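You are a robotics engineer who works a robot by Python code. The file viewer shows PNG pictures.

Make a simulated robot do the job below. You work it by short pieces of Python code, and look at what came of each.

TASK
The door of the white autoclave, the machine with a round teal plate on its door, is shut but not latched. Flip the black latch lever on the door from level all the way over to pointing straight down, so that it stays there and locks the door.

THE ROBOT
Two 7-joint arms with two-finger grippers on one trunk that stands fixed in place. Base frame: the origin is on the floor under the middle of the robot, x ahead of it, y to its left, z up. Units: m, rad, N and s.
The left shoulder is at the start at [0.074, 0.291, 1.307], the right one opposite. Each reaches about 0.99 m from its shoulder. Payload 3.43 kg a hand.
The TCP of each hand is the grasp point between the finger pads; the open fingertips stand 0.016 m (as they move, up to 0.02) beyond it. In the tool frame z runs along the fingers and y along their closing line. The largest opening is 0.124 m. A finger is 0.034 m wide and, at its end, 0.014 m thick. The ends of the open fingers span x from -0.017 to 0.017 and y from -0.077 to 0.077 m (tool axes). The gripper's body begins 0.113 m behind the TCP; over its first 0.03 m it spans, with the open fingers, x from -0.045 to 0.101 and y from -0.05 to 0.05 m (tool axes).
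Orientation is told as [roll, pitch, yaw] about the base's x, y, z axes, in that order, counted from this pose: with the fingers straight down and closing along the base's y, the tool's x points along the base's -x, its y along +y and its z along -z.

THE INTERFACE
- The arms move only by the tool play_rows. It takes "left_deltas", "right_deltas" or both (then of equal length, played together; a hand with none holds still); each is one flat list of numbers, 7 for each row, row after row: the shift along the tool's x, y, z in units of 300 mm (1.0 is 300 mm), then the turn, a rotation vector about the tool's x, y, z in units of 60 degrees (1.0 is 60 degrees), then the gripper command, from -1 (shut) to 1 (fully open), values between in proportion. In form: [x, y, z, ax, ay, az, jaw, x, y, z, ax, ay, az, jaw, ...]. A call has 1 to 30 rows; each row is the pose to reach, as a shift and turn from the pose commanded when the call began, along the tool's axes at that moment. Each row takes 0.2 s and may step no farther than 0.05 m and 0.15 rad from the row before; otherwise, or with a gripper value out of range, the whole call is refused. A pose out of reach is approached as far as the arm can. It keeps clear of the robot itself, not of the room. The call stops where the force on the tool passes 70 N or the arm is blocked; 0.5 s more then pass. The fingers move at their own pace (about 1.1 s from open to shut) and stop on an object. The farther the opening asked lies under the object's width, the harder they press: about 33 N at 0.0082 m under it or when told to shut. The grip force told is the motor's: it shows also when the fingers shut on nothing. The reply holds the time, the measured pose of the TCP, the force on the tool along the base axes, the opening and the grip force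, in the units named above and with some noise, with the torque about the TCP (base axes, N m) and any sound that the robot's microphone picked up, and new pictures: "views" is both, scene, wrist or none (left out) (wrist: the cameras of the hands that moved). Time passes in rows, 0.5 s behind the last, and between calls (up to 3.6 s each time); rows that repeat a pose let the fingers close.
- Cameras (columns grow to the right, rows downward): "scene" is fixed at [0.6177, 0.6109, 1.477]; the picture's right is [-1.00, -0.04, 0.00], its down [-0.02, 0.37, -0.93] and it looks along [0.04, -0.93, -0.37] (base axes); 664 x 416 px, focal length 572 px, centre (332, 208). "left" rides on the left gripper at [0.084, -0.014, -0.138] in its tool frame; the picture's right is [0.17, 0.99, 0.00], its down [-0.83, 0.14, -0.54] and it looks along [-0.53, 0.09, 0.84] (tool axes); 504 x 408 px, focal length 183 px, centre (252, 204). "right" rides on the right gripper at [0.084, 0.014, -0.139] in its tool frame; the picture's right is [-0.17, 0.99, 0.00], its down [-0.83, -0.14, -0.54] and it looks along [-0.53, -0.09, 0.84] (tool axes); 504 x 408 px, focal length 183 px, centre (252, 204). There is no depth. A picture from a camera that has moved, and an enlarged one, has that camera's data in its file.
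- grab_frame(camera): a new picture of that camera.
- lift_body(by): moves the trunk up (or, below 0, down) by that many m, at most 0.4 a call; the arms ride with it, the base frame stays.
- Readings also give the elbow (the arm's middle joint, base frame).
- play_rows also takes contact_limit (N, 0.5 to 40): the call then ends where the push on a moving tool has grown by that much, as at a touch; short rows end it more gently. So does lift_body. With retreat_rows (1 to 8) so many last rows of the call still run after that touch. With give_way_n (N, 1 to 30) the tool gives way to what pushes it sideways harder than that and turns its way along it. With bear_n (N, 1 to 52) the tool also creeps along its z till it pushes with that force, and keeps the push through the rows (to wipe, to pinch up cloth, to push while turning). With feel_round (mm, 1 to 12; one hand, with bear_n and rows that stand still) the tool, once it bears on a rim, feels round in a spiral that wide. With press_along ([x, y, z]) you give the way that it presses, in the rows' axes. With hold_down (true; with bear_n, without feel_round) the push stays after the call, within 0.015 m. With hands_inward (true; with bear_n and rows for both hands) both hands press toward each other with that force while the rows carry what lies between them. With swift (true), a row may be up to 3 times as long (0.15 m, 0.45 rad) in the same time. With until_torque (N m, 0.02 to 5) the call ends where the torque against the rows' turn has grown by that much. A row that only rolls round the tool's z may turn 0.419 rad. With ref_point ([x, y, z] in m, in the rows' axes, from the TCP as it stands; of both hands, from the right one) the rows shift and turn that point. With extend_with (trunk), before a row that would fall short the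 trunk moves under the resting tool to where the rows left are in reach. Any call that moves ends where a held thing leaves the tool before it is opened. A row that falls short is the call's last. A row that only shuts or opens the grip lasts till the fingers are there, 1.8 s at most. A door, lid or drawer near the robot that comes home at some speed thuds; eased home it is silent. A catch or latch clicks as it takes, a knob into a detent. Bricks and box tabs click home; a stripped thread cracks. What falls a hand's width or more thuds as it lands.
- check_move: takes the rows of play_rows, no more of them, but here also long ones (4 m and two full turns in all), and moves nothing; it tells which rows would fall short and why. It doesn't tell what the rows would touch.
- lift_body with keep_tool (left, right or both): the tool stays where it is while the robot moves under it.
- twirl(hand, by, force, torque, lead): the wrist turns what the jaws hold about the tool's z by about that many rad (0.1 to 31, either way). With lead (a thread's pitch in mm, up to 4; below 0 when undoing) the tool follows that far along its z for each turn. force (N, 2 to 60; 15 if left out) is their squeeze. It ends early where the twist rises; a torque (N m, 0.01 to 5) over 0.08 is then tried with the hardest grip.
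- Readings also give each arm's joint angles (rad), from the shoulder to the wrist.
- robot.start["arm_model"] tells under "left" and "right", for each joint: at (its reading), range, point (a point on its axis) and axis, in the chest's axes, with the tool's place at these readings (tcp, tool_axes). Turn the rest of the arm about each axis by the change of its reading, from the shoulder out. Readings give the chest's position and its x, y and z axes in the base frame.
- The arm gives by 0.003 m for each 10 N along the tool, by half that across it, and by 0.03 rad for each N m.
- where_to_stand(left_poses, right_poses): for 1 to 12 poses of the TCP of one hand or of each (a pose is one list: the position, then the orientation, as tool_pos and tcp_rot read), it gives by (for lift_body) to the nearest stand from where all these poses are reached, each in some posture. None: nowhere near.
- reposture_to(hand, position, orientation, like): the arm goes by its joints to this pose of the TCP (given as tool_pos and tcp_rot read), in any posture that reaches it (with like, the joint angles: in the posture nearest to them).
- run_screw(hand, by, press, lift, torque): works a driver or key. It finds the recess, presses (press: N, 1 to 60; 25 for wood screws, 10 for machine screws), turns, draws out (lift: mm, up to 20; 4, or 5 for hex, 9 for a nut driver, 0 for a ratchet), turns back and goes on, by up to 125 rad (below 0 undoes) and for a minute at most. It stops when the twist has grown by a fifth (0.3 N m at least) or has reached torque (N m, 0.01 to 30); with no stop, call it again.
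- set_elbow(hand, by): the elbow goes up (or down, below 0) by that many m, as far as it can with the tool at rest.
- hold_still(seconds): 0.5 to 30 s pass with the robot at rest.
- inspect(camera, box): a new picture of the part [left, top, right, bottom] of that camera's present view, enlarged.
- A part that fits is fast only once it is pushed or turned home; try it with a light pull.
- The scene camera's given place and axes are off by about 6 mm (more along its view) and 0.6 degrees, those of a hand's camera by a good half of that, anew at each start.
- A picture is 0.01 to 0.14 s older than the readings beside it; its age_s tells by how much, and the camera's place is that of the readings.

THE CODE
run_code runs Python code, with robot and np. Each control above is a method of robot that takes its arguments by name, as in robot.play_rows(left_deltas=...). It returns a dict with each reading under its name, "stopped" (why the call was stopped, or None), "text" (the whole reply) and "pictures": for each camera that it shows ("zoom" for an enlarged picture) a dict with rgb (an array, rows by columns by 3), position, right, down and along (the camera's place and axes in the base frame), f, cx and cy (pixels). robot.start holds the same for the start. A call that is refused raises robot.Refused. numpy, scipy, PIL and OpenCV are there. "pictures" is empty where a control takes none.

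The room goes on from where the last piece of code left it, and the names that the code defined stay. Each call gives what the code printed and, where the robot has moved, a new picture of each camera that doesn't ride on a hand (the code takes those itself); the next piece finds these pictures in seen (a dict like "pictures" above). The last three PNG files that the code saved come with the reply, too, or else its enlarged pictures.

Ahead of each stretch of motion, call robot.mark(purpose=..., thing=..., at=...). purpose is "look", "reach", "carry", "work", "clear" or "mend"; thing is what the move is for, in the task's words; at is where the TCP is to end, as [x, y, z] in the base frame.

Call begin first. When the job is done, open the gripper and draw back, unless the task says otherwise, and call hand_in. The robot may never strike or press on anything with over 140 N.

Request:
begin()

```text
The code runs in /workdir/runs/start0.
time: 0.0
left_tool_pos: [0.4997, 0.113, 1.2658]
left_tcp_rot: [0.001, 0.002, 0.001]
left_force: [0.2, 0.4, 0.0]
left_ft_torque: [-0.02, -0.01, 0.04]
left_grip_width: 0.124
left_grip_force: 0.1
left_joint angles: [2.82, 0.264, -1.827, 1.688, -1.459, 0.747, 2.937]
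left_elbow: [0.3498, 0.362, 1.5721]
right_tool_pos: [0.5476, -0.2181, 1.2936]
right_tcp_rot: [0.001, 0.001, 0.0]
right_force: [-0.5, -0.1, -0.4]
right_ft_torque: [-0.04, 0.02, 0.01]
right_grip_width: 0.124
right_grip_force: 0.0
right_joint angles: [2.941, 0.349, -2.107, 1.559, -1.459, 0.834, 2.592]
right_elbow: [0.313, -0.3965, 1.5897]
trunk travel left (down, up): [-0.463, 0.128]
chest position: [0.0557, 0.0005, 1.3169]
chest axes: [[0.895, 0.0004, -0.4461], [-0.0004, 1.0, 0.0], [0.4461, 0.0002, 0.895]]
at 0 s; pictures: scene
```

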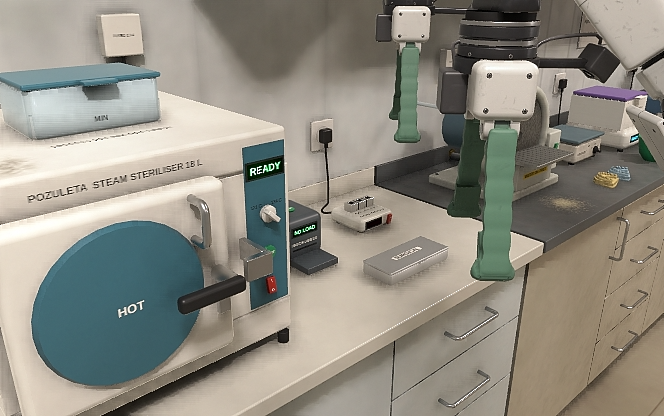

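```python
from PIL import Image
import numpy as np
print(robot.start.keys())
print(robot.start['arm_model'])
p=robot.start['pictures']['scene']
print({k:v for k,v in p.items() if k!='rgb'})
r=robot.inspect(camera='scene',box=[150,170,310,340])
Image.fromarray(r['pictures']['zoom']['rgb']).save('z1.png')
l=robot.grab_frame(camera='left'); Image.fromarray(l['pictures']['left']['rgb']).save('l.png')
rr=robot.grab_frame(camera='right'); Image.fromarray(rr['pictures']['right']['rgb']).save('r.png')
for q in (l['pictures']['left'],rr['pictures']['right'],r['pictures']['zoom']):
    print({k:v for k,v in q.items() if k!='rgb'})
```

```text
dict_keys(['stopped', 'text', 'time', 'left_tool_pos', 'left_tcp_rot', 'left_force', 'left_ft_torque', 'left_grip_width', 'left_grip_force', 'left_joint angles', 'left_elbow', 'right_tool_pos', 'right_tcp_rot', 'right_force', 'right_ft_torque', 'right_grip_width', 'right_grip_force', 'right_joint angles', 'right_elbow', 'trunk travel left (down, up)', 'chest position', 'chest axes', 'pictures', 'arm_model'])
{'left': {'at': [2.82028, 0.26337, -1.82788, 1.68791, -1.45997, 0.74648, 2.93704], 'range': [[-1.15192, 2.96706], [-0.40143, 2.56563], [-2.56563, 2.56563], [0.03491, 2.51327], [-1.46608, 1.46608], [-2.00713, 2.00713], [-3.00197, 3.00197]], 'point': [[0.02, 0.216, 0.0], [0.02, 0.291, 0.0], [0.0552, 0.321, 0.1058], [0.1477, 0.3611, 0.3576], [0.2364, 0.1026, 0.4013], [0.3104, 0.1137, 0.3723], [0.335, 0.1137, 0.3231]], 'axis': [[0.0, -1.0, 0.0], [-0.9488, 0.0, 0.3159], [-0.305, -0.2603, -0.9161], [0.8967, 0.2455, -0.3683], [-0.3404, -0.1493, -0.9284], [-0.182, 0.9791, -0.0908], [-0.4461, 0.0001, 0.895]], 'slides': [False, False, False, False, False, False, False], 'tcp': [0.4197, 0.1137, 0.153], 'tool_axes': [[-0.895, -0.0003, -0.4461], [-0.0002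, 1.0, -0.0002], [0.4461, -0.0001, -0.895]]}, 'right': {'at': [2.94018, 0.34837, -2.10591, 1.55928, -1.45997, 0.83497, 2.59129], 'range': [[-1.15192, 2.96706], [-0.40143, 2.56563], [-2.56563, 2.56563], [0.03491, 2.51327], [-1.46608, 1.46608], [-2.00713, 2.00713], [-3.00197, 3.00197]], 'point': [[0.02, -0.2161, 0.0], [0.02, -0.291, 0.0], [0.0417, -0.3304, 0.1063], [0.1103, -0.3964, 0.3603], [0.2702, -0.1865, 0.4438], [0.3396, -0.2176, 0.4182], [0.3642, -0.2175, 0.369]], 'axis': [[0.0, -1.0, 0.0], [0.9798, 0.0, -0.2], [0.188, -0.3414, 0.9209], [-0.808, 0.4792, 0.3426], [0.1815, -0.3508, 0.9187], [0.4676, 0.8526, 0.2332], [0.4461, 0.0001, -0.895]], 'slides': [False, False, False, False, False, False, False], 'tcp': [0.4489, -0.2175, 0.199], 'tool_axes': [[-0.895, -0.0005, -0.4461], [-0.0005, 1.0, -0.0002], [0.4461, 0.0001, -0.895]]}}
{'position': array([0.6177, 0.6109, 1.477 ]), 'right': array([-0.9992, -0.0412,  0.    ]), 'down': array([-0.0154,  0.3725, -0.9279]), 'along': array([ 0.0382, -0.9271, -0.3728]), 'f': 571.5, 'cx': 332.0, 'cy': 208.0, 'age_s': 0.132}
{'position': array([0.4147, 0.0991, 1.4049]), 'right': array([-1.668e-01,  9.860e-01,  5.000e-04]), 'down': array([0.8308, 0.1403, 0.5385]), 'along': array([ 0.5309,  0.0902, -0.8426]), 'f': 182.9, 'cx': 252.0, 'cy': 204.0, 'age_s': 0.102}
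{'position': array([ 0.4644, -0.203 ,  1.432 ]), 'right': array([ 1.646e-01,  9.863e-01, -4.000e-04]), 'down': array([ 0.8312, -0.1384,  0.5385]), 'along': array([ 0.5312, -0.089 , -0.8426]), 'f': 182.9, 'cx': 252.0, 'cy': 204.0, 'age_s': 0.117}
{'position': array([0.6177, 0.6109, 1.477 ]), 'right': array([-0.9992, -0.0412,  0.    ]), 'down': array([-0.0154,  0.3725, -0.9279]), 'along': array([ 0.0382, -0.9271, -0.3728]), 'f': 1398.4, 'cx': 581.6, 'cy': 93.0, 'age_s': 0.132}
at 0 s; pictures: z1.png, l.png, r.png
```

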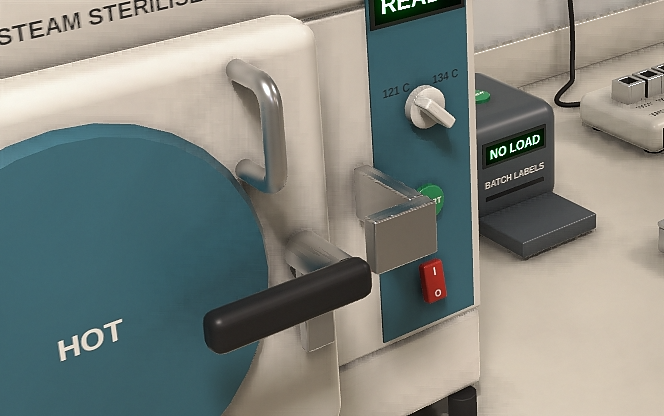

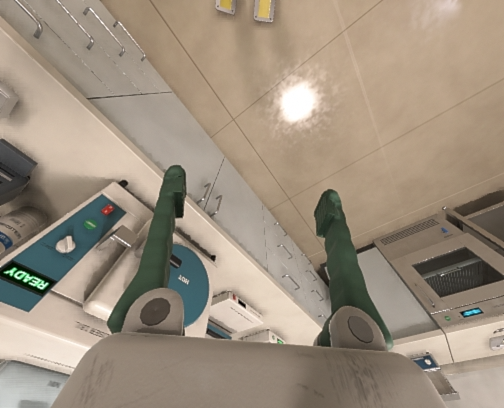

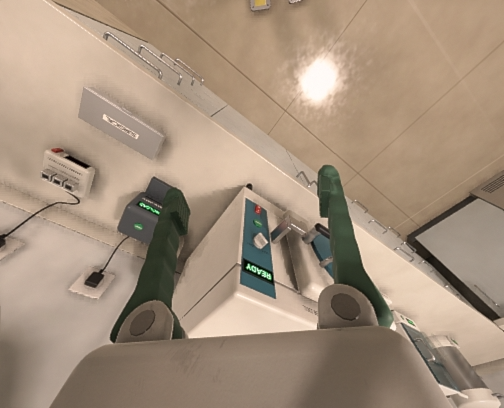

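```python
zl=robot.inspect(camera='left',box=[0,160,230,345])['pictures']['zoom']
zr=robot.inspect(camera='right',box=[215,175,365,305])['pictures']['zoom']
zs=robot.inspect(camera='scene',box=[165,220,295,330])['pictures']['zoom']
for n,q in (('zl',zl),('zr',zr),('zs',zs)):
    Image.fromarray(q['rgb']).save(n+'.png'); print(q['rgb'].shape,{k:v for k,v in q.items() if k!='rgb'})
```

```text
(408, 504, 3) {'position': array([0.4147, 0.0991, 1.4049]), 'right': array([-1.668e-01,  9.860e-01,  5.000e-04]), 'down': array([0.8308, 0.1403, 0.5385]), 'along': array([ 0.5309,  0.0902, -0.8426]), 'f': 400.8, 'cx': 552.2, 'cy': 97.7, 'age_s': 0.102}
(408, 504, 3) {'position': array([ 0.4644, -0.203 ,  1.432 ]), 'right': array([ 1.646e-01,  9.863e-01, -4.000e-04]), 'down': array([ 0.8312, -0.1384,  0.5385]), 'along': array([ 0.5312, -0.089 , -0.8426]), 'f': 574.0, 'cx': 132.7, 'cy': 91.0, 'age_s': 0.117}
(416, 664, 3) {'position': array([0.6177, 0.6109, 1.477 ]), 'right': array([-0.9992, -0.0412,  0.    ]), 'down': array([-0.0154,  0.3725, -0.9279]), 'along': array([ 0.0382, -0.9271, -0.3728]), 'f': 2161.2, 'cx': 717.7, 'cy': -45.4, 'age_s': 0.132}
at 0 s; pictures: zl.png, zr.png, zs.png
```

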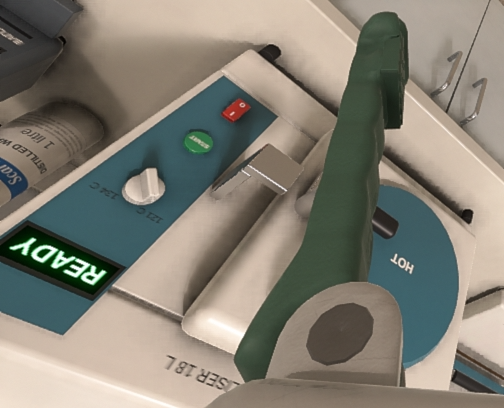

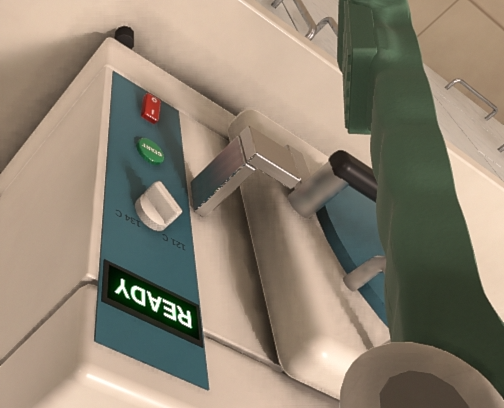

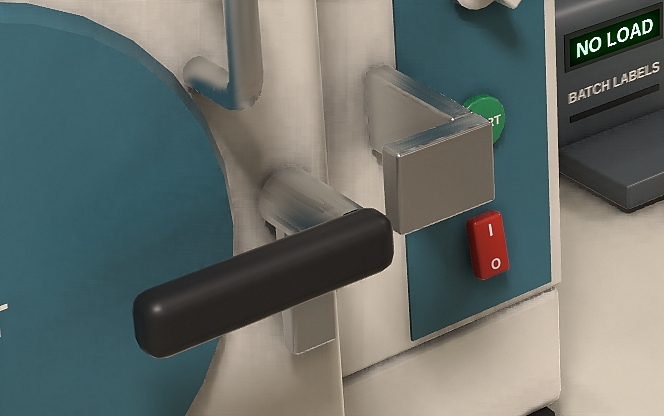

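```python
def ray(q,u,v):
    d=q['along']+q['right']*(u-q['cx'])/q['f']+q['down']*(v-q['cy'])/q['f']
    return np.array(q['position']),d/np.linalg.norm(d)
def tri(obs):
    A=np.zeros((3,3));b=np.zeros(3)
    for q,u,v in obs:
        o,d=ray(q,u,v);M=np.eye(3)-np.outer(d,d);A+=M;b+=M@o
    P=np.linalg.solve(A,b)
    res=[np.linalg.norm(np.cross(P-ray(q,u,v)[0],ray(q,u,v)[1])) for q,u,v in obs]
    return P,np.round(res,4)
def proj(q,P):
    d=np.array(P)-q['position'];z=d@q['along']
    return np.array([q['cx']+q['f']*(d@q['right'])/z,q['cy']+q['f']*(d@q['down'])/z])
np.set_printoptions(precision=4,suppress=True)
sc=robot.start['pictures']['scene']
F={'pBR':[(zs,552,281),(zr,113,70),(zl,221,72)],
'pBL':[(zs,413,340),(zr,179,110),(zl,279,116)],
'pTL':[(sc,242,148),(zr,209,389),(zl,64,335)],
'pTR':[(sc,283,140),(zr,95,341)],
'red':[(zs,492,244),(zr,151,106),(zl,237,109)],
'kTL':[(zs,398,156),(zr,301,180),(zl,287,191)],
'kTR':[(zs,491,124),(zr,254,153),(zl,249,165)],
'kBR':[(zs,494,200),(zr,248,127),(zl,269,143)],
'tip':[(zs,150,320),(zl,390,228)],
'root':[(zs,378,238),(zr,339,162)],
'HOT':[(sc,131,309),(zl,402,264)],
}
for k,o in F.items(): print(k,*tri(o))
za=robot.inspect(camera='scene',box=[0,130,300,416])['pictures']['zoom']
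zr2=robot.inspect(camera='right',box=[275,205,350,266])['pictures']['zoom']
zl2=robot.inspect(camera='left',box=[95,210,205,300])['pictures']['zoom']
for n,q in (('za',za),('zr2',zr2),('zl2',zl2)):
    Image.fromarray(q['rgb']).resize((q['rgb'].shape[1]*2,q['rgb'].shape[0]*2),Image.LANCZOS).save(n+'.png')
```

```text
pBR [ 0.7313 -0.2698  0.9591] [0.0023 0.0047 0.0055]
pBL [ 0.7878 -0.212   0.9605] [0.0015 0.0032 0.0027]
pTL [ 0.7879 -0.2128  1.2442] [0.0036 0.0025 0.0014]
pTR [ 0.7338 -0.2683  1.2419] [0.0037 0.0037]
red [ 0.7546 -0.2358  0.9965] [0.0016 0.0028 0.0021]
kTL [ 0.7721 -0.1255  1.0981] [0.0027 0.0029 0.0018]
kTR [ 0.7415 -0.1587  1.0961] [0.0031 0.0029 0.0013]
kBR [ 0.7413 -0.158   1.0623] [0.003  0.0038 0.0021]
tip [ 0.8413 -0.0303  1.078 ] [0.0009 0.0009]
root [ 0.7749 -0.0907  1.0808] [0.0024 0.0024]
HOT [ 0.9045 -0.0162  1.0805] [0.0009 0.0009]
at 0 s; pictures: za.png, zr2.png, zl2.png
```

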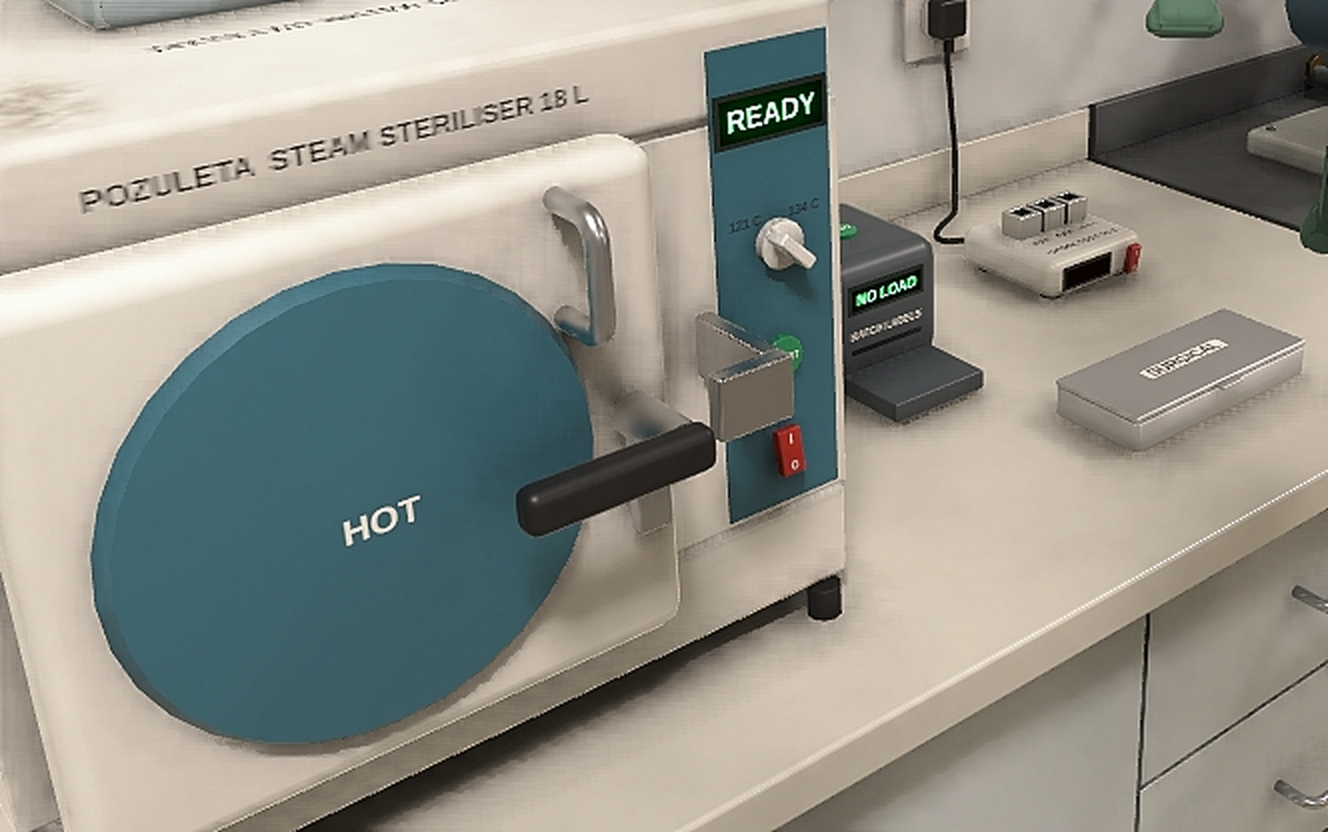

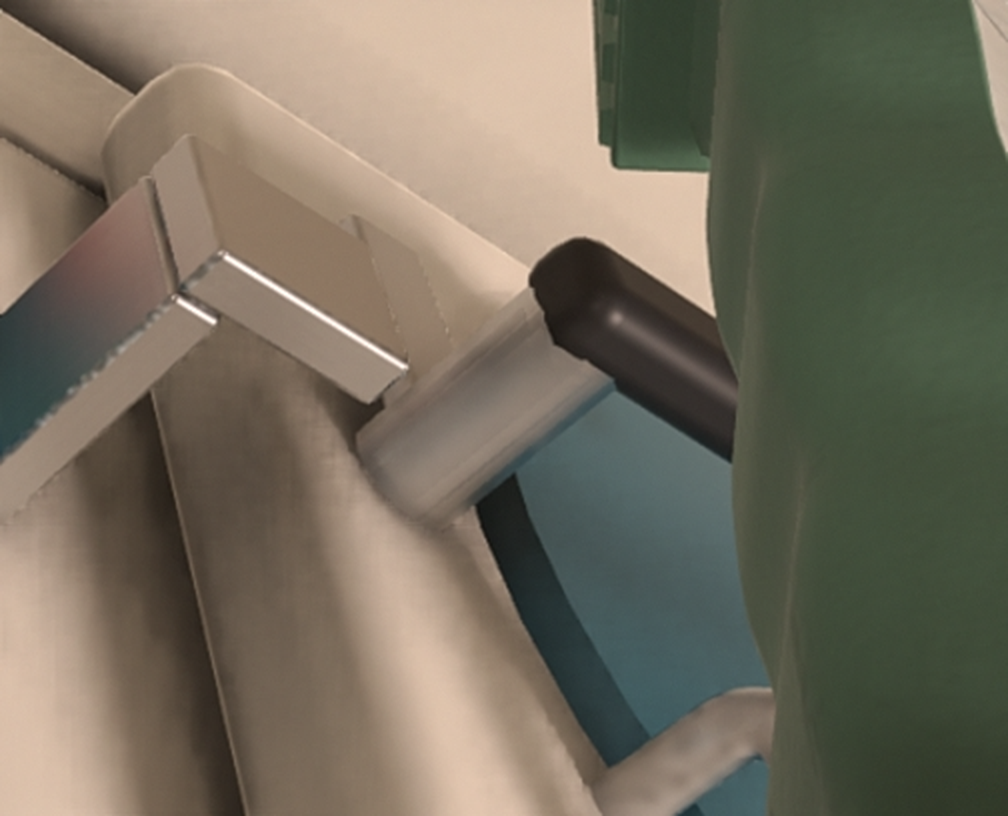

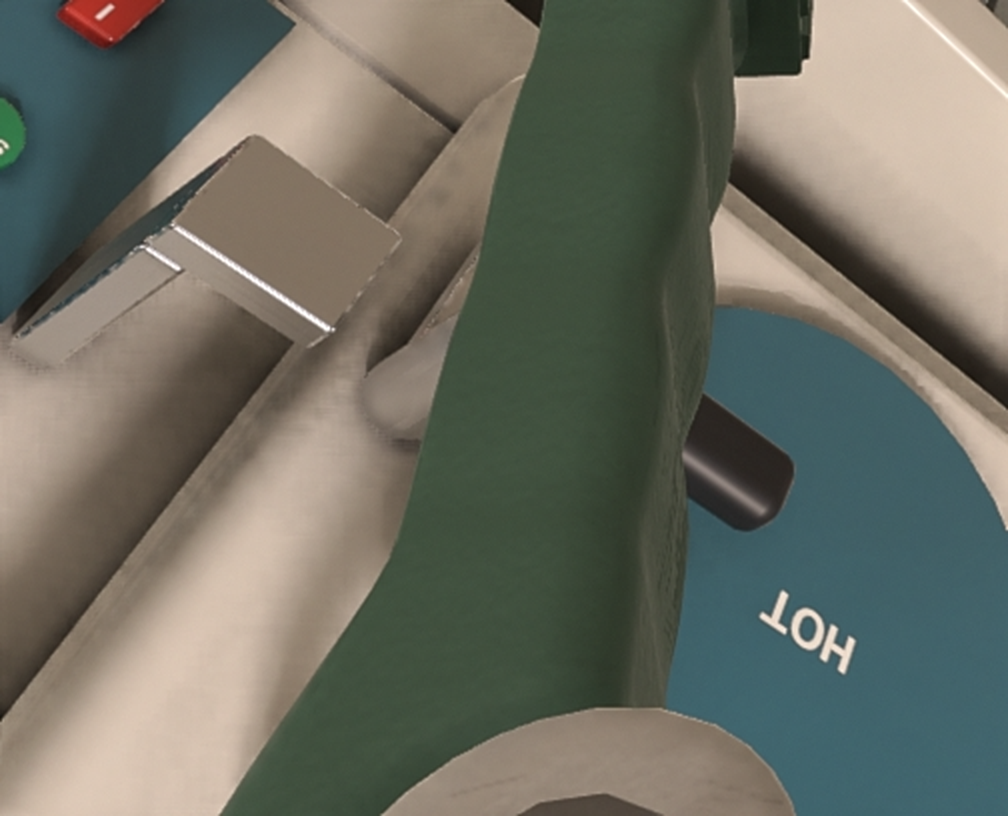

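```python
from scipy.spatial.transform import Rotation as Rot
L0=l['pictures']['left'];R0=rr['pictures']['right']
def hdir(q,a,b):
    nn=np.cross(ray(q,*a)[1],ray(q,*b)[1]);d=np.cross(nn,[0,0,1]);d/=np.linalg.norm(d)
    if d[0]<0:d=-d
    return np.degrees(np.arctan2(d[1],d[0]))
def onz(q,u,v,z):
    o,d=ray(q,u,v);return o+d*(z-o[2])/d[2]
print('door top',hdir(za,(0,275/2),(600/2,135/2)))
print('door bottom',hdir(za,(215/2,831/2),(665/2,622/2)))
print('body bottom',hdir(za,(305/2,831/2),(835/2,572/2)))
print('counter edge',hdir(sc,(275,402),(543,241)), hdir(L0,(0,12),(160,172)),hdir(R0,(62,13),(310,188)))
print('foot',tri([(za,826/2,612/2),(zr,124,33),(zl,272,50)]))
print('corner',tri([(sc,543,241),(R0,62,13)]))
for a in [(275,402),(400,327),(543,241)]: print(onz(sc,*a,0.90))
print(onz(L0,0,12,.9),onz(L0,160,172,.9),onz(R0,62,13,.9),onz(R0,310,188,.9))
F2={'kTL':[(zs,398,156),(zr2,407/2,368/2),(zl2,332/2,331/2)],
'kTR':[(zs,491,124),(zr2,224/2,255/2),(zl2,176/2,226/2)],
'kBR':[(zs,494,200),(zr2,190/2,136/2),(zl2,254/2,135/2)],
'kBL':[(zs,402,235),(zl2,401/2,236/2)],
'shaftbase':[(zs,289,196),(zr2,420/2,462/2),(zl2,410/2,392/2)],
'tip':[(zs,152,321),(zl2,765/2,488/2)],
'root':[(zs,374,238),(zr2,580/2,295/2)],}
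for k,o in F2.items(): print(k,*tri(o))
Rb=np.diag([-1.,1,-1])
def Rof(rpy): return Rot.from_euler('xyz',rpy).as_matrix()@Rb
def rpyof(R): return Rot.from_matrix(R@Rb.T).as_euler('xyz')
```

```text
door top 42.795781027549005
door bottom 44.38744524190723
body bottom 45.05255334948082
counter edge 45.89797031442623 43.25463370747239 45.59327482874929
foot (array([ 0.7413, -0.2616,  0.8676]), array([0.0024, 0.0033, 0.0042]))
corner (array([ 0.2484, -0.5314,  0.9467]), array([0.0402, 0.0402]))
[ 0.729  -0.0573  0.9   ]
[ 0.5322 -0.2601  0.9   ]
[ 0.169  -0.6352  0.9   ]
[ 0.3748 -0.4083  0.9   ] [ 0.6676 -0.1328  0.9   ] [ 0.2721 -0.5701  0.9   ] [ 0.7697 -0.062   0.9   ]
kTL [ 0.7724 -0.1261  1.0977] [0.0028 0.0031 0.0015]
kTR [ 0.7412 -0.1571  1.0973] [0.0034 0.0033 0.0018]
kBR [ 0.7409 -0.1576  1.0629] [0.0031 0.0033 0.0025]
kBL [ 0.7726 -0.1287  1.06  ] [0.001 0.001]
shaftbase [ 0.8134 -0.1207  1.0815] [0.0016 0.0025 0.0022]
tip [ 0.8398 -0.0274  1.0797] [0.0006 0.0006]
root [ 0.7762 -0.0897  1.0813] [0.0023 0.0023]
at 0 s; pictures: none, as the robot has not moved
```

```python
from scipy.optimize import least_squares
th=np.radians(45); U=np.array([np.cos(th),np.sin(th),0]); N=np.array([-np.sin(th),np.cos(th),0]); Z=np.array([0,0,1.])
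piv=U*0.4895+N*(-0.613)+Z*1.0805
print(piv)
am=robot.start['arm_model']['left']
Cp=np.array(robot.start['chest position']);CA=np.array(robot.start['chest axes']).T
def fk(q,full=False):
    R=np.eye(3);t=np.zeros(3);pts=[]
    for i in range(7):
        a=np.array(am['axis'][i]);p=np.array(am['point'][i])
        pts.append(Cp+CA@(R@p+t))
        Ri=Rot.from_rotvec(a/np.linalg.norm(a)*(q[i]-am['at'][i])).as_matrix()
        t=R@(p-Ri@p)+t;R=R@Ri
    P=Cp+CA@(R@np.array(am['tcp'])+t);RR=CA@R@np.array(am['tool_axes']).T
    return (P,RR,pts) if full else (P,RR)
q0=np.array(robot.start['left_joint angles']);print(fk(q0))
lo,hi=np.array(am['range']).T
def ik(P,R,qs):
    def f(q):
        p,r=fk(q);return np.r_[(p-P)*10,Rot.from_matrix(r@R.T).as_rotvec()*3,0.03*(q-qs),0.003*(q-(lo+hi)/2)]
    s=least_squares(f,np.clip(qs,lo+1e-3,hi-1e-3),bounds=(lo,hi));return s.x,np.linalg.norm(s.fun[:6])
def grasp(sign,tilt,rad=0.058):
    z=-N*np.cos(tilt)+U*np.sin(tilt)
    x=sign*(U*np.cos(tilt)+N*np.sin(tilt))
    return piv+U*rad,np.c_[x,np.cross(z,x),z]
def turned(P,R,a):
    Q=Rot.from_rotvec(N*a).as_matrix();return piv+Q@(P-piv),Q@R
def rows(P0,R0_,poses):
    out=[]
    for P,R,g in poses:
        out+=list(R0_.T@(P-P0)/0.3)+list(Rot.from_matrix(R0_.T@R).as_rotvec()/np.radians(60))+[g]
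    return [float(v) for v in out]
Ps=np.array(robot.start['left_tool_pos']);Rs=Rof(robot.start['left_tcp_rot'])
for sign in (1,-1):
  for tilt in (0,15):
    P,R=grasp(sign,np.radians(tilt))
    Pp=P-R[:,2]*0.08
    rv=Rot.from_matrix(R@Rs.T).as_rotvec()
    path=[(Ps+(Pp-Ps)*s,Rot.from_rotvec(rv*s).as_matrix()@Rs,0) for s in np.linspace(0,1,17)[1:]]+[(P,R,0)]+[(*turned(P,R,a),0) for a in np.linspace(0,np.pi/2,7)[1:]]
    print('==',sign,tilt,np.degrees(np.linalg.norm(rv)),path[-1][0])
    q=q0.copy()
    for i,(a,b,_) in enumerate(path):
        q,e=ik(a,b,q)
        if i in(3,7,11,15,16,19,22):print(i,np.round(q,2),round(e,3),np.round(fk(q,True)[2][3],2))
    print(robot.check_move(left_deltas=rows(Ps,Rs,path))['text'])
```

```text
[ 0.7796 -0.0873  1.0805]
(array([0.4994, 0.114 , 1.2668]), array([[-1.    ,  0.0003, -0.0004],
       [ 0.0002,  1.    , -0.0019],
       [ 0.0004, -0.0019, -1.    ]]))
== 1 0 148.7008310703915 [ 0.7796 -0.0873  1.0225]
3 [ 2.78  0.18 -1.86  1.89 -1.34  0.2   2.79] 0.0 [0.36 0.33 1.56]
7 [ 2.65  0.14 -2.    2.06 -1.21 -0.5   2.53] 0.0 [0.39 0.32 1.52]
11 [ 2.58  0.12 -2.57  2.   -0.01 -1.05  1.41] 0.002 [0.42 0.32 1.48]
15 [ 2.1   0.28 -2.57  1.47  0.9  -0.44  0.17] 0.0 [0.45 0.38 1.31]
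16 [ 2.02  0.15 -2.46  1.16  0.74 -0.36  0.32] 0.0 [0.46 0.33 1.28]
19 [ 1.81  0.21 -2.15  1.13  0.65 -0.22  0.84] 0.0 [0.44 0.34 1.21]
22 [ 1.63  0.23 -1.85  1.21  0.53 -0.18  1.33] 0.0 [0.42 0.35 1.15]
every row is in reach
== 1 15 138.68127051592379 [ 0.7796 -0.0873  1.0225]
3 [ 2.79  0.11 -1.87  1.83 -1.38  0.27  2.81] 0.0 [0.36 0.3  1.57]
7 [ 2.7  -0.02 -2.02  1.96 -1.31 -0.34  2.68] 0.0 [0.38 0.26 1.53]
11 [ 2.54 -0.09 -2.32  1.93 -1.02 -1.02  2.27] 0.0 [0.42 0.23 1.47]
15 [ 2.12  0.17 -2.57  1.59  0.9  -0.89  0.1 ] 0.0 [0.46 0.34 1.31]
16 [ 2.04  0.1  -2.41  1.29  0.63 -0.74  0.29] 0.0 [0.46 0.31 1.29]
19 [ 1.88  0.23 -2.03  1.33  0.32 -0.52  0.84] 0.0 [0.45 0.35 1.24]
22 [ 1.72  0.29 -1.71  1.34  0.09 -0.3   1.39] 0.0 [0.43 0.37 1.19]
every row is in reach
== -1 0 98.49101099111608 [ 0.7796 -0.0873  1.0225]
3 [ 2.36  0.48 -1.38  1.7  -1.47  0.3   3.  ] 0.201 [0.41 0.44 1.43]
7 [ 1.74  0.49 -0.77  1.82 -1.47 -0.24  3.  ] 0.011 [0.41 0.45 1.23]
11 [ 1.34  0.49 -0.67  1.79 -0.88 -0.39  2.63] 0.0 [0.36 0.46 1.1 ]
15 [ 1.07  0.3  -0.63  1.54 -0.31 -0.15  2.21] 0.0 [0.31 0.39 1.02]
16 [ 1.22  0.14 -0.68  1.23 -0.28 -0.07  2.14] 0.0 [0.35 0.32 1.05]
19 [ 1.09 -0.02 -0.41  1.17 -0.42 -0.08  2.64] 0.0 [0.32 0.27 1.01]
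22 [ 0.95 -0.3   0.    1.19 -0.64 -0.26  3.  ] 0.0 [0.28 0.18 1.  ]
left hand would fall short: row 2, 3, 4, 5, 6, 7, 8, 9, 10, 11, 12, 13, 14, 15 (row 2: joint 5, 7 at its end (1 is at the shoulder); short by 0.014 m and 0.07 rad; another posture of the arm reaches the last pose; with extend_with the robot looks for a place from which the rows are in reach)
== -1 15 104.54756074741712 [ 0.7796 -0.0873  1.0225]
3 [ 2.36  0.47 -1.39  1.69 -1.47  0.28  3.  ] 0.39 [0.41 0.44 1.43]
7 [ 1.66  0.46 -0.71  1.87 -1.47 -0.4   3.  ] 0.311 [0.41 0.44 1.2 ]
11 [ 1.21  0.36 -0.58  1.93 -0.85 -0.77  2.6 ] 0.0 [0.34 0.41 1.06]
15 [ 0.95  0.17 -0.68  1.66  0.05 -0.41  1.97] 0.0 [0.28 0.34 0.98]
16 [ 1.11  0.03 -0.68  1.34  0.04 -0.3   1.97] 0.0 [0.33 0.28 1.02]
19 [ 1.02 -0.13 -0.36  1.34 -0.26 -0.49  2.51] 0.0 [0.3  0.23 1.  ]
22 [ 0.99 -0.37  0.06  1.29 -0.62 -0.68  3.  ] 0.0 [0.28 0.15 1.01]
left hand would fall short: row 2, 3, 4, 5, 6, 7, 8, 9, 10, 11, 12, 13, 14, 15, 16, 17, 18, 19, 20, 21, 22, 23 (row 2: joint 5, 7 at its end (1 is at the shoulder); short by 0.022 m and 0.122 rad; another posture of the arm reaches the last pose; with extend_with the robot looks for a place from which the rows are in reach)
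at 0 s; pictures: scene
```

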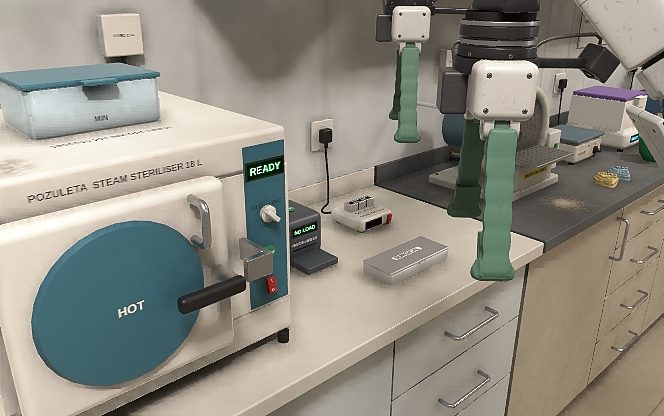

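```python
def ease(n,ramp=0.25):
    t=(np.arange(n)+0.5)/n
    v=np.minimum(1,np.minimum(t,1-t)/ramp); v=np.sin(v*np.pi/2)
    return np.cumsum(v)/v.sum()
Pg,Rg=grasp(1,0.0)
Pp=Pg+N*0.065
rv=Rot.from_matrix(Rg@Rs.T).as_rotvec()
S=ease(23)
print(np.diff(np.r_[0,S]).max()*np.linalg.norm(rv))
path=[(Ps+(Pp-Ps)*s,Rot.from_rotvec(rv*s).as_matrix()@Rs,1-1.05*s) for s in S]
d=rows(Ps,Rs,path)
c=robot.check_move(left_deltas=d)['text'];print(c)
if 'every row' in c:
    robot.mark(purpose='reach',thing='black latch lever',at=[float(v) for v in Pg])
    r=robot.play_rows(left_deltas=d,views='both');print(r['text'])
    Pc,Rc=Pp.copy(),Rg.copy()
    w1=r['pictures']['left'];Image.fromarray(w1['rgb']).resize((1008,816),Image.LANCZOS).save('w1.png')
    print(Pp,rpyof(Rg))
```

```text
0.13771843353137886
every row is in reach
time: 5.4
left_tool_pos: [0.7755, -0.0013, 1.0813]
left_tcp_rot: [1.575, 0.005, -2.36]
left_force: [0.6, -1.0, 0.1]
left_ft_torque: [-0.02, -0.04, 0.0]
left_grip_width: 0.0587
left_grip_force: 0.0
left_joint angles: [2.058, 0.295, -2.478, 1.419, 0.84, -0.387, 0.148]
left_elbow: [0.4488, 0.3834, 1.291]
right_tool_pos: [0.5475, -0.218, 1.2936]
right_tcp_rot: [0.001, 0.001, 0.0]
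right_force: [0.4, -0.3, -0.6]
right_ft_torque: [-0.03, -0.02, 0.0]
right_grip_width: 0.124
right_grip_force: 0.1
right_joint angles: [2.939, 0.347, -2.107, 1.56, -1.457, 0.834, 2.592]
right_elbow: [0.313, -0.3965, 1.5897]
left joints allow a turn about the tool's z of: [3.142, -4.363]
trunk travel left (down, up): [-0.463, 0.128]
chest position: [0.0556, 0.0006, 1.3173]
chest axes: [[0.8952, 0.0, -0.4456], [0.0, 1.0, -0.0001], [0.4456, 0.0001, 0.8952]]
[ 0.7746 -0.0004  1.0805] [ 1.5708  0.     -2.3562]
at 5 s; pictures: scene, w1.png
```

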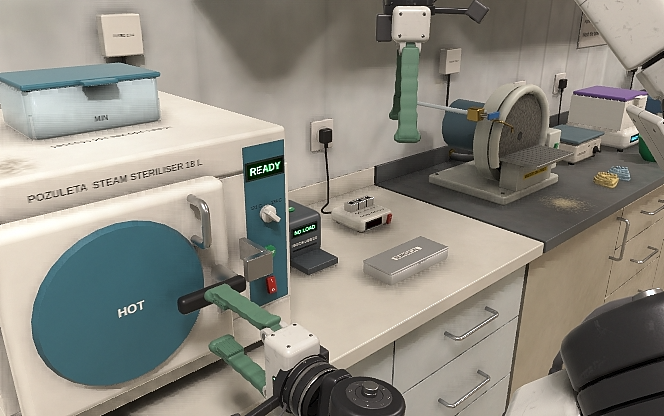

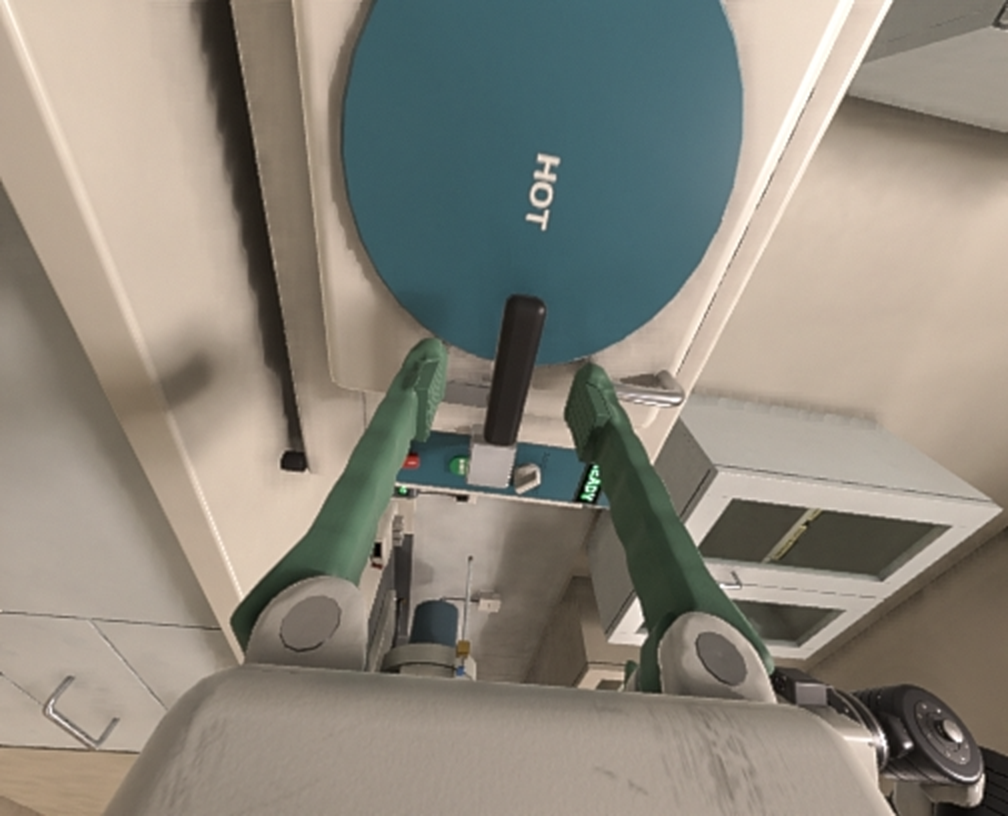

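```python
from PIL import ImageDraw
zw=robot.inspect(camera='left',box=[195,135,325,255])['pictures']['zoom']
zs2=robot.inspect(camera='scene',box=[165,240,325,380])['pictures']['zoom']
def W(u,n,z): return U*u+N*n+Z*z
def overlay(q,name,boxes,s=2):
    im=Image.fromarray(q['rgb']).resize((q['rgb'].shape[1]*s,q['rgb'].shape[0]*s),Image.LANCZOS);dr=ImageDraw.Draw(im)
    for b in boxes:
        import itertools
        C={k:W(b[0][k[0]],b[1][k[1]],b[2][k[2]]) for k in itertools.product((0,1),repeat=3)}
        for k in C:
            for j in C:
                if sum(abs(np.array(k)-j))==1: dr.line([tuple(proj(q,C[k])*s),tuple(proj(q,C[j])*s)],fill=(255,255,0))
    im.save(name)
bx=[[(0.479,0.580),(-0.621,-0.605),(1.0705,1.0905)]]
overlay(zw,'zw.png',bx);overlay(zs,'zs.png',bx);overlay(zr2,'zr2.png',bx)
```

```text
at 5 s; pictures: zw.png, zs.png, zr2.png
```

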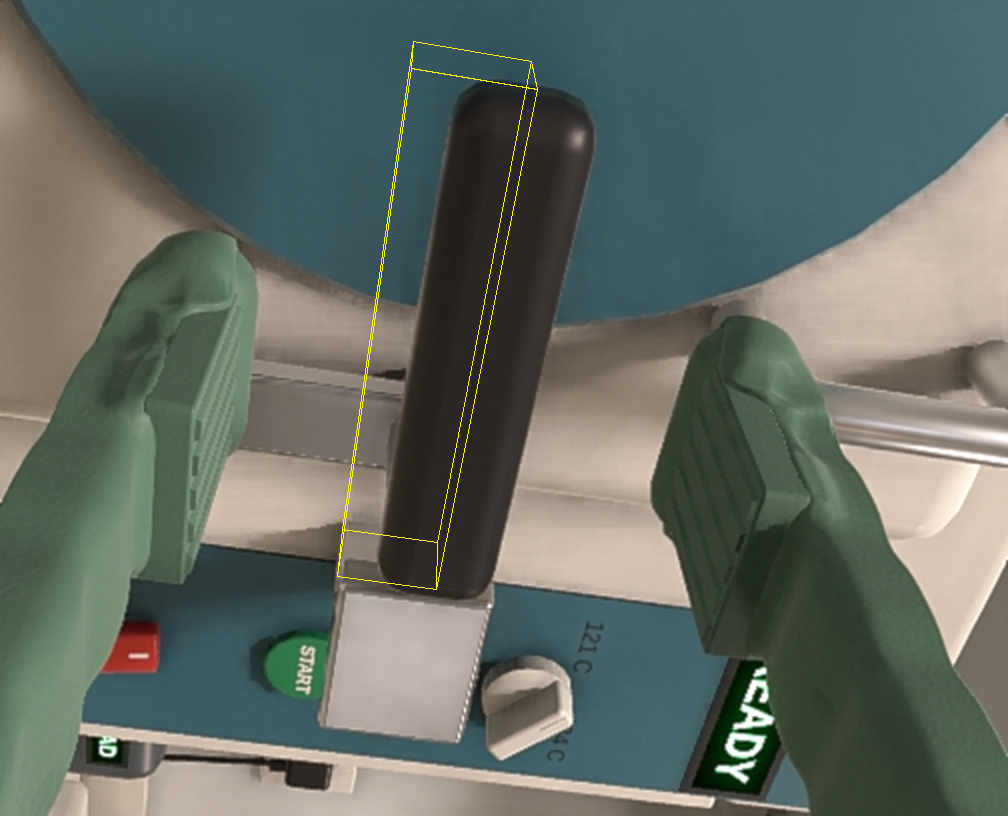

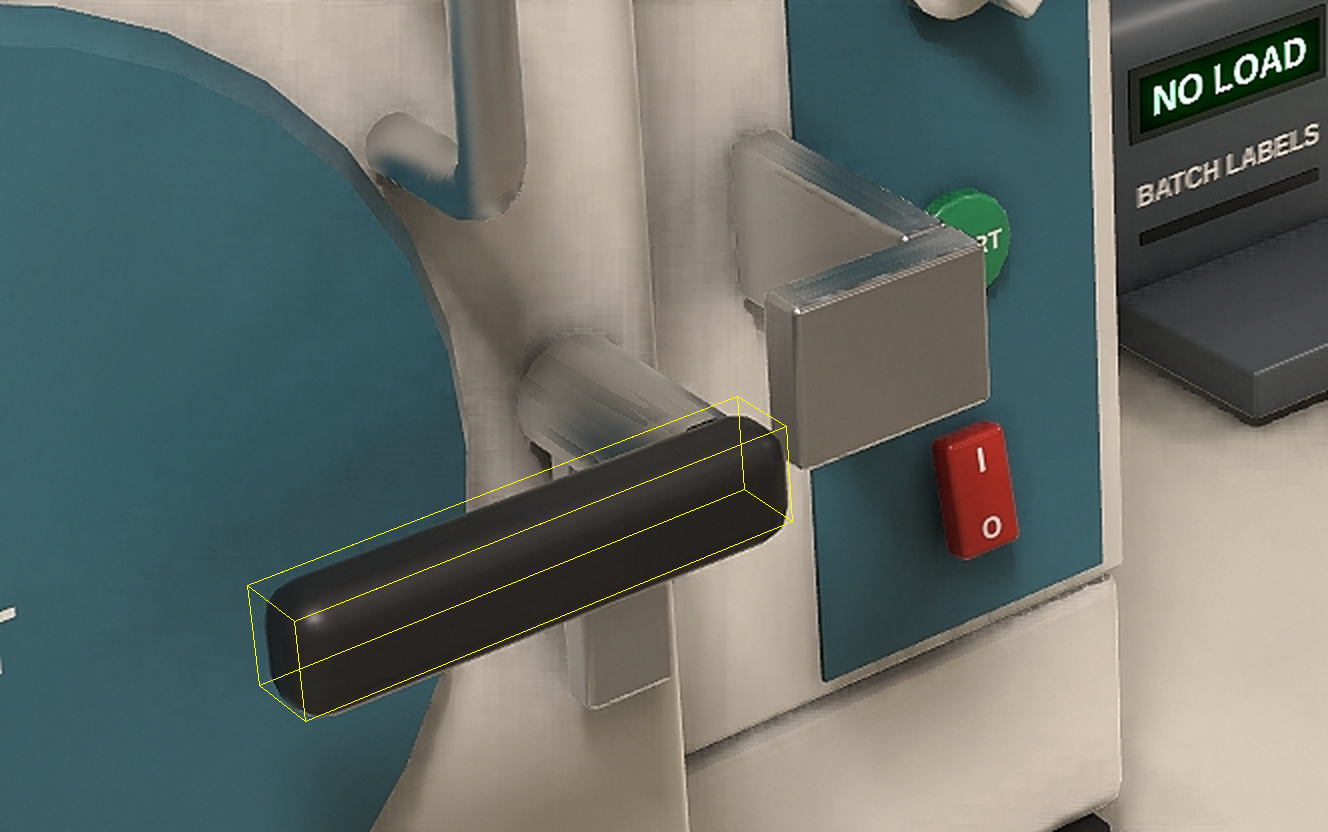

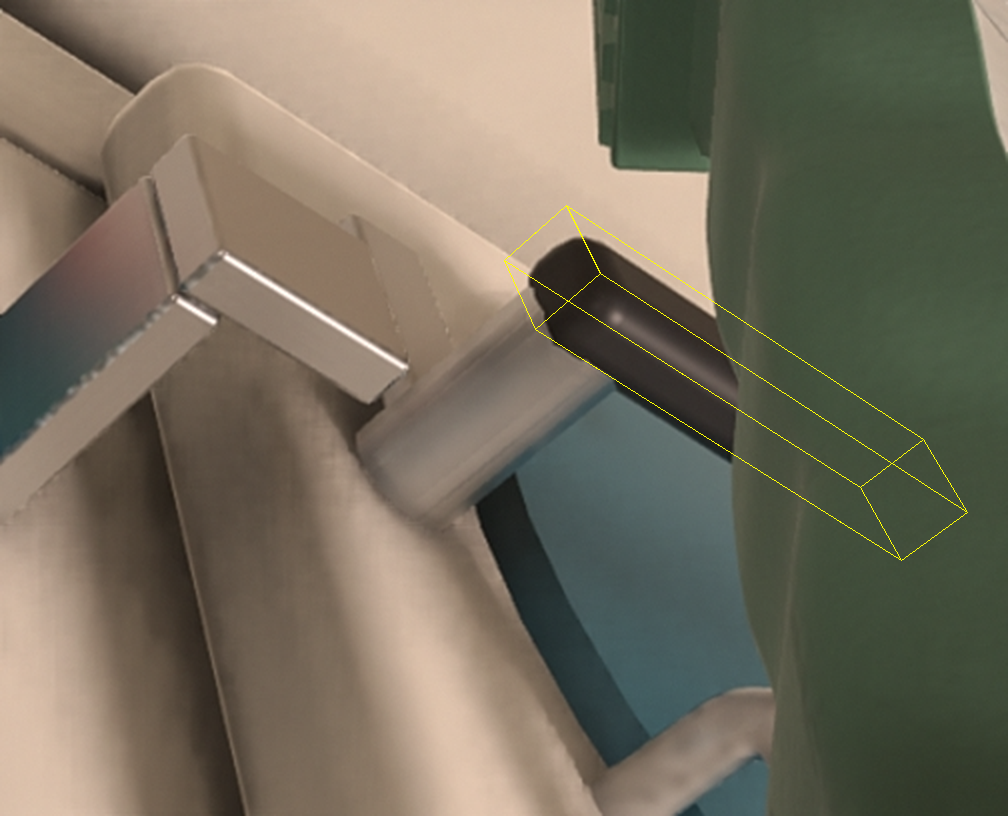

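```python
zw2=robot.inspect(camera='left',box=[185,195,315,265])['pictures']['zoom']
zs3=robot.inspect(camera='scene',box=[190,275,290,370])['pictures']['zoom']
zs4=robot.inspect(camera='scene',box=[225,130,305,235])['pictures']['zoom']
overlay(zw2,'zw2.png',[]);
P=np.array(r['left_tool_pos']);u0,n0,z0=P@U,P@N,P[2];h=0.0587/2
fb=[[(u0-.017,u0+.017),(n0-.019,n0+.019),(z0+h,z0+h+.014)],[(u0-.017,u0+.017),(n0-.019,n0+.019),(z0-h,z0-h-.014)]]
overlay(zs3,'zs3.png',fb);overlay(zs4,'zs4.png',[])
```

```text
at 5 s; pictures: zw2.png, zs3.png, zs4.png
```

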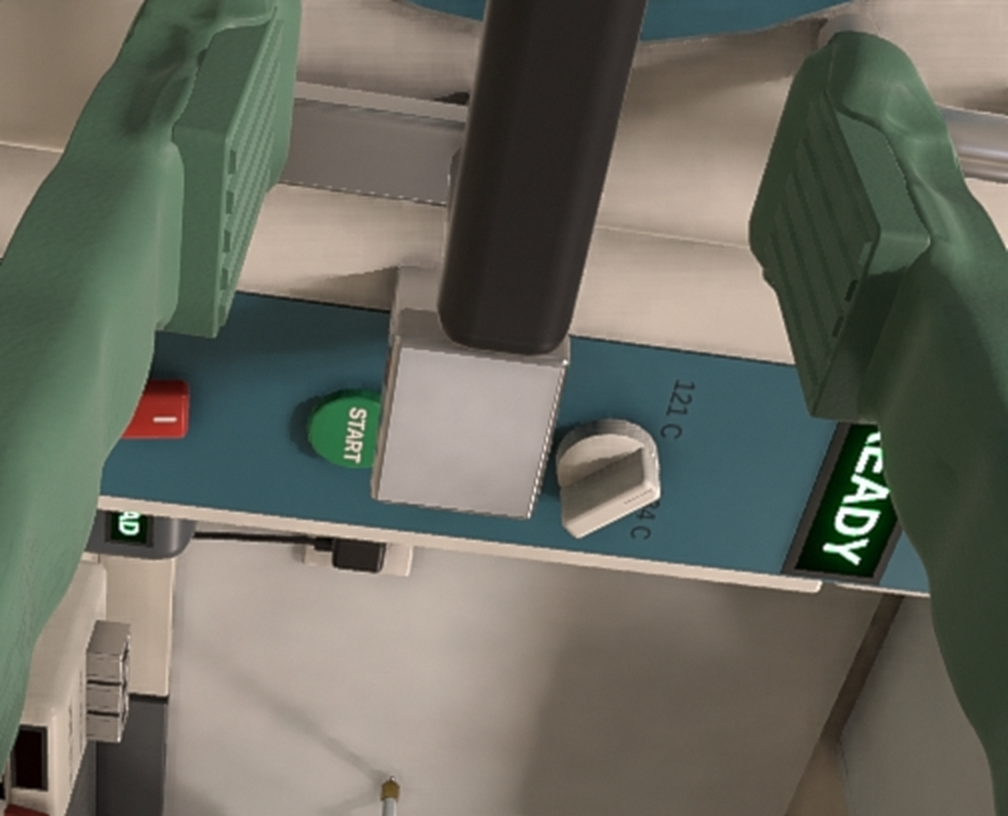

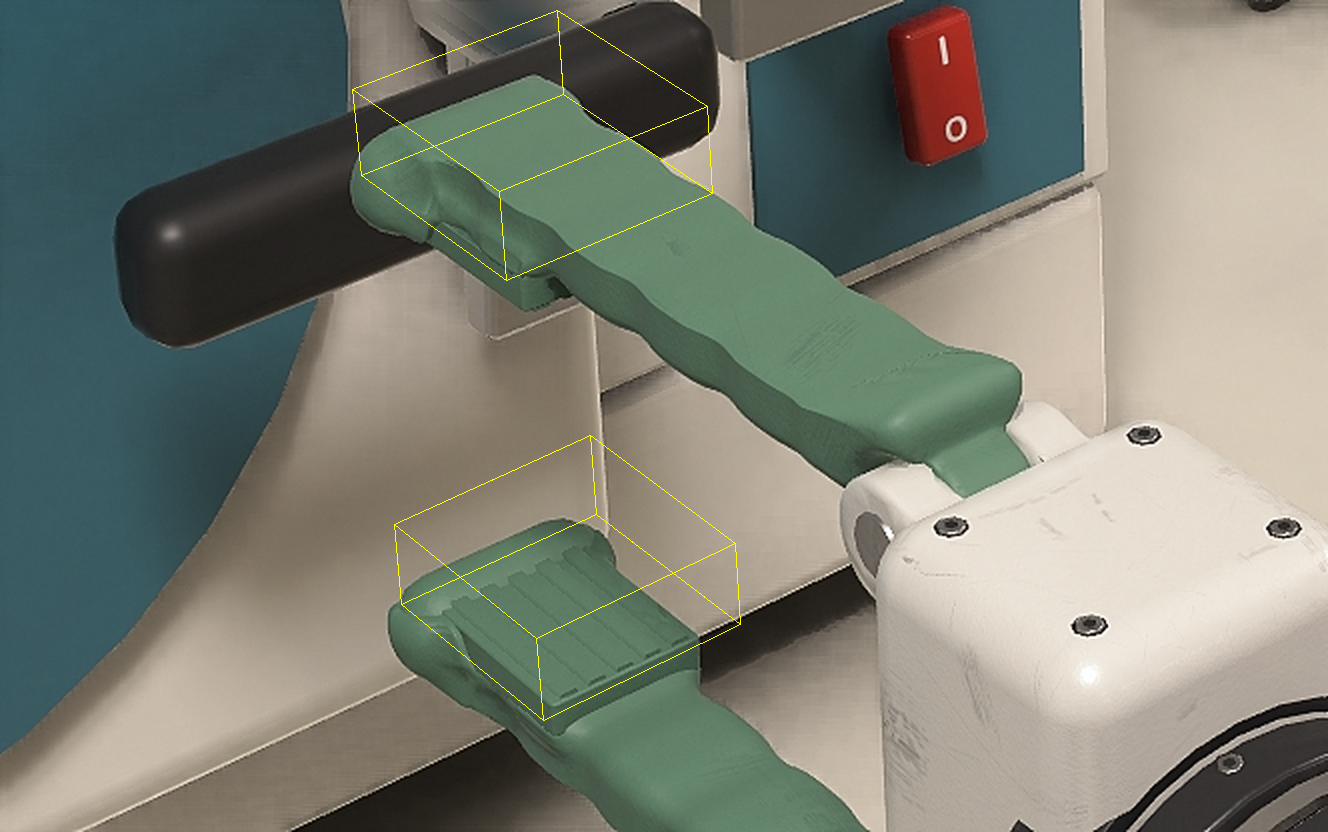

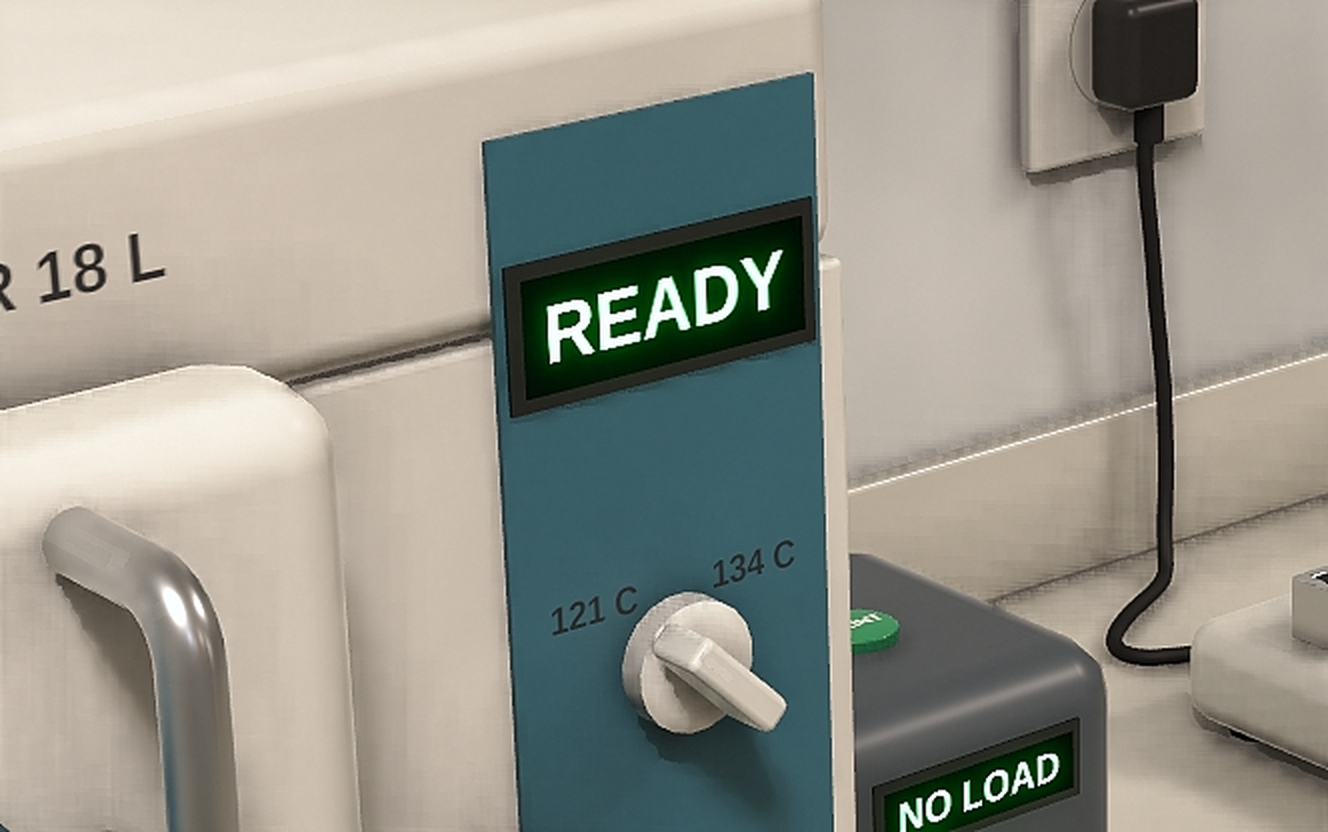

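```python
overlay(zw,'zwf.png',fb)
zr3=robot.inspect(camera='right',box=[150,150,360,320])['pictures']['zoom']
overlay(zr3,'zr3.png',[])
overlay(zl,'zl_2.png',[])
```

```text
at 5 s; pictures: zwf.png, zr3.png, zl_2.png
```

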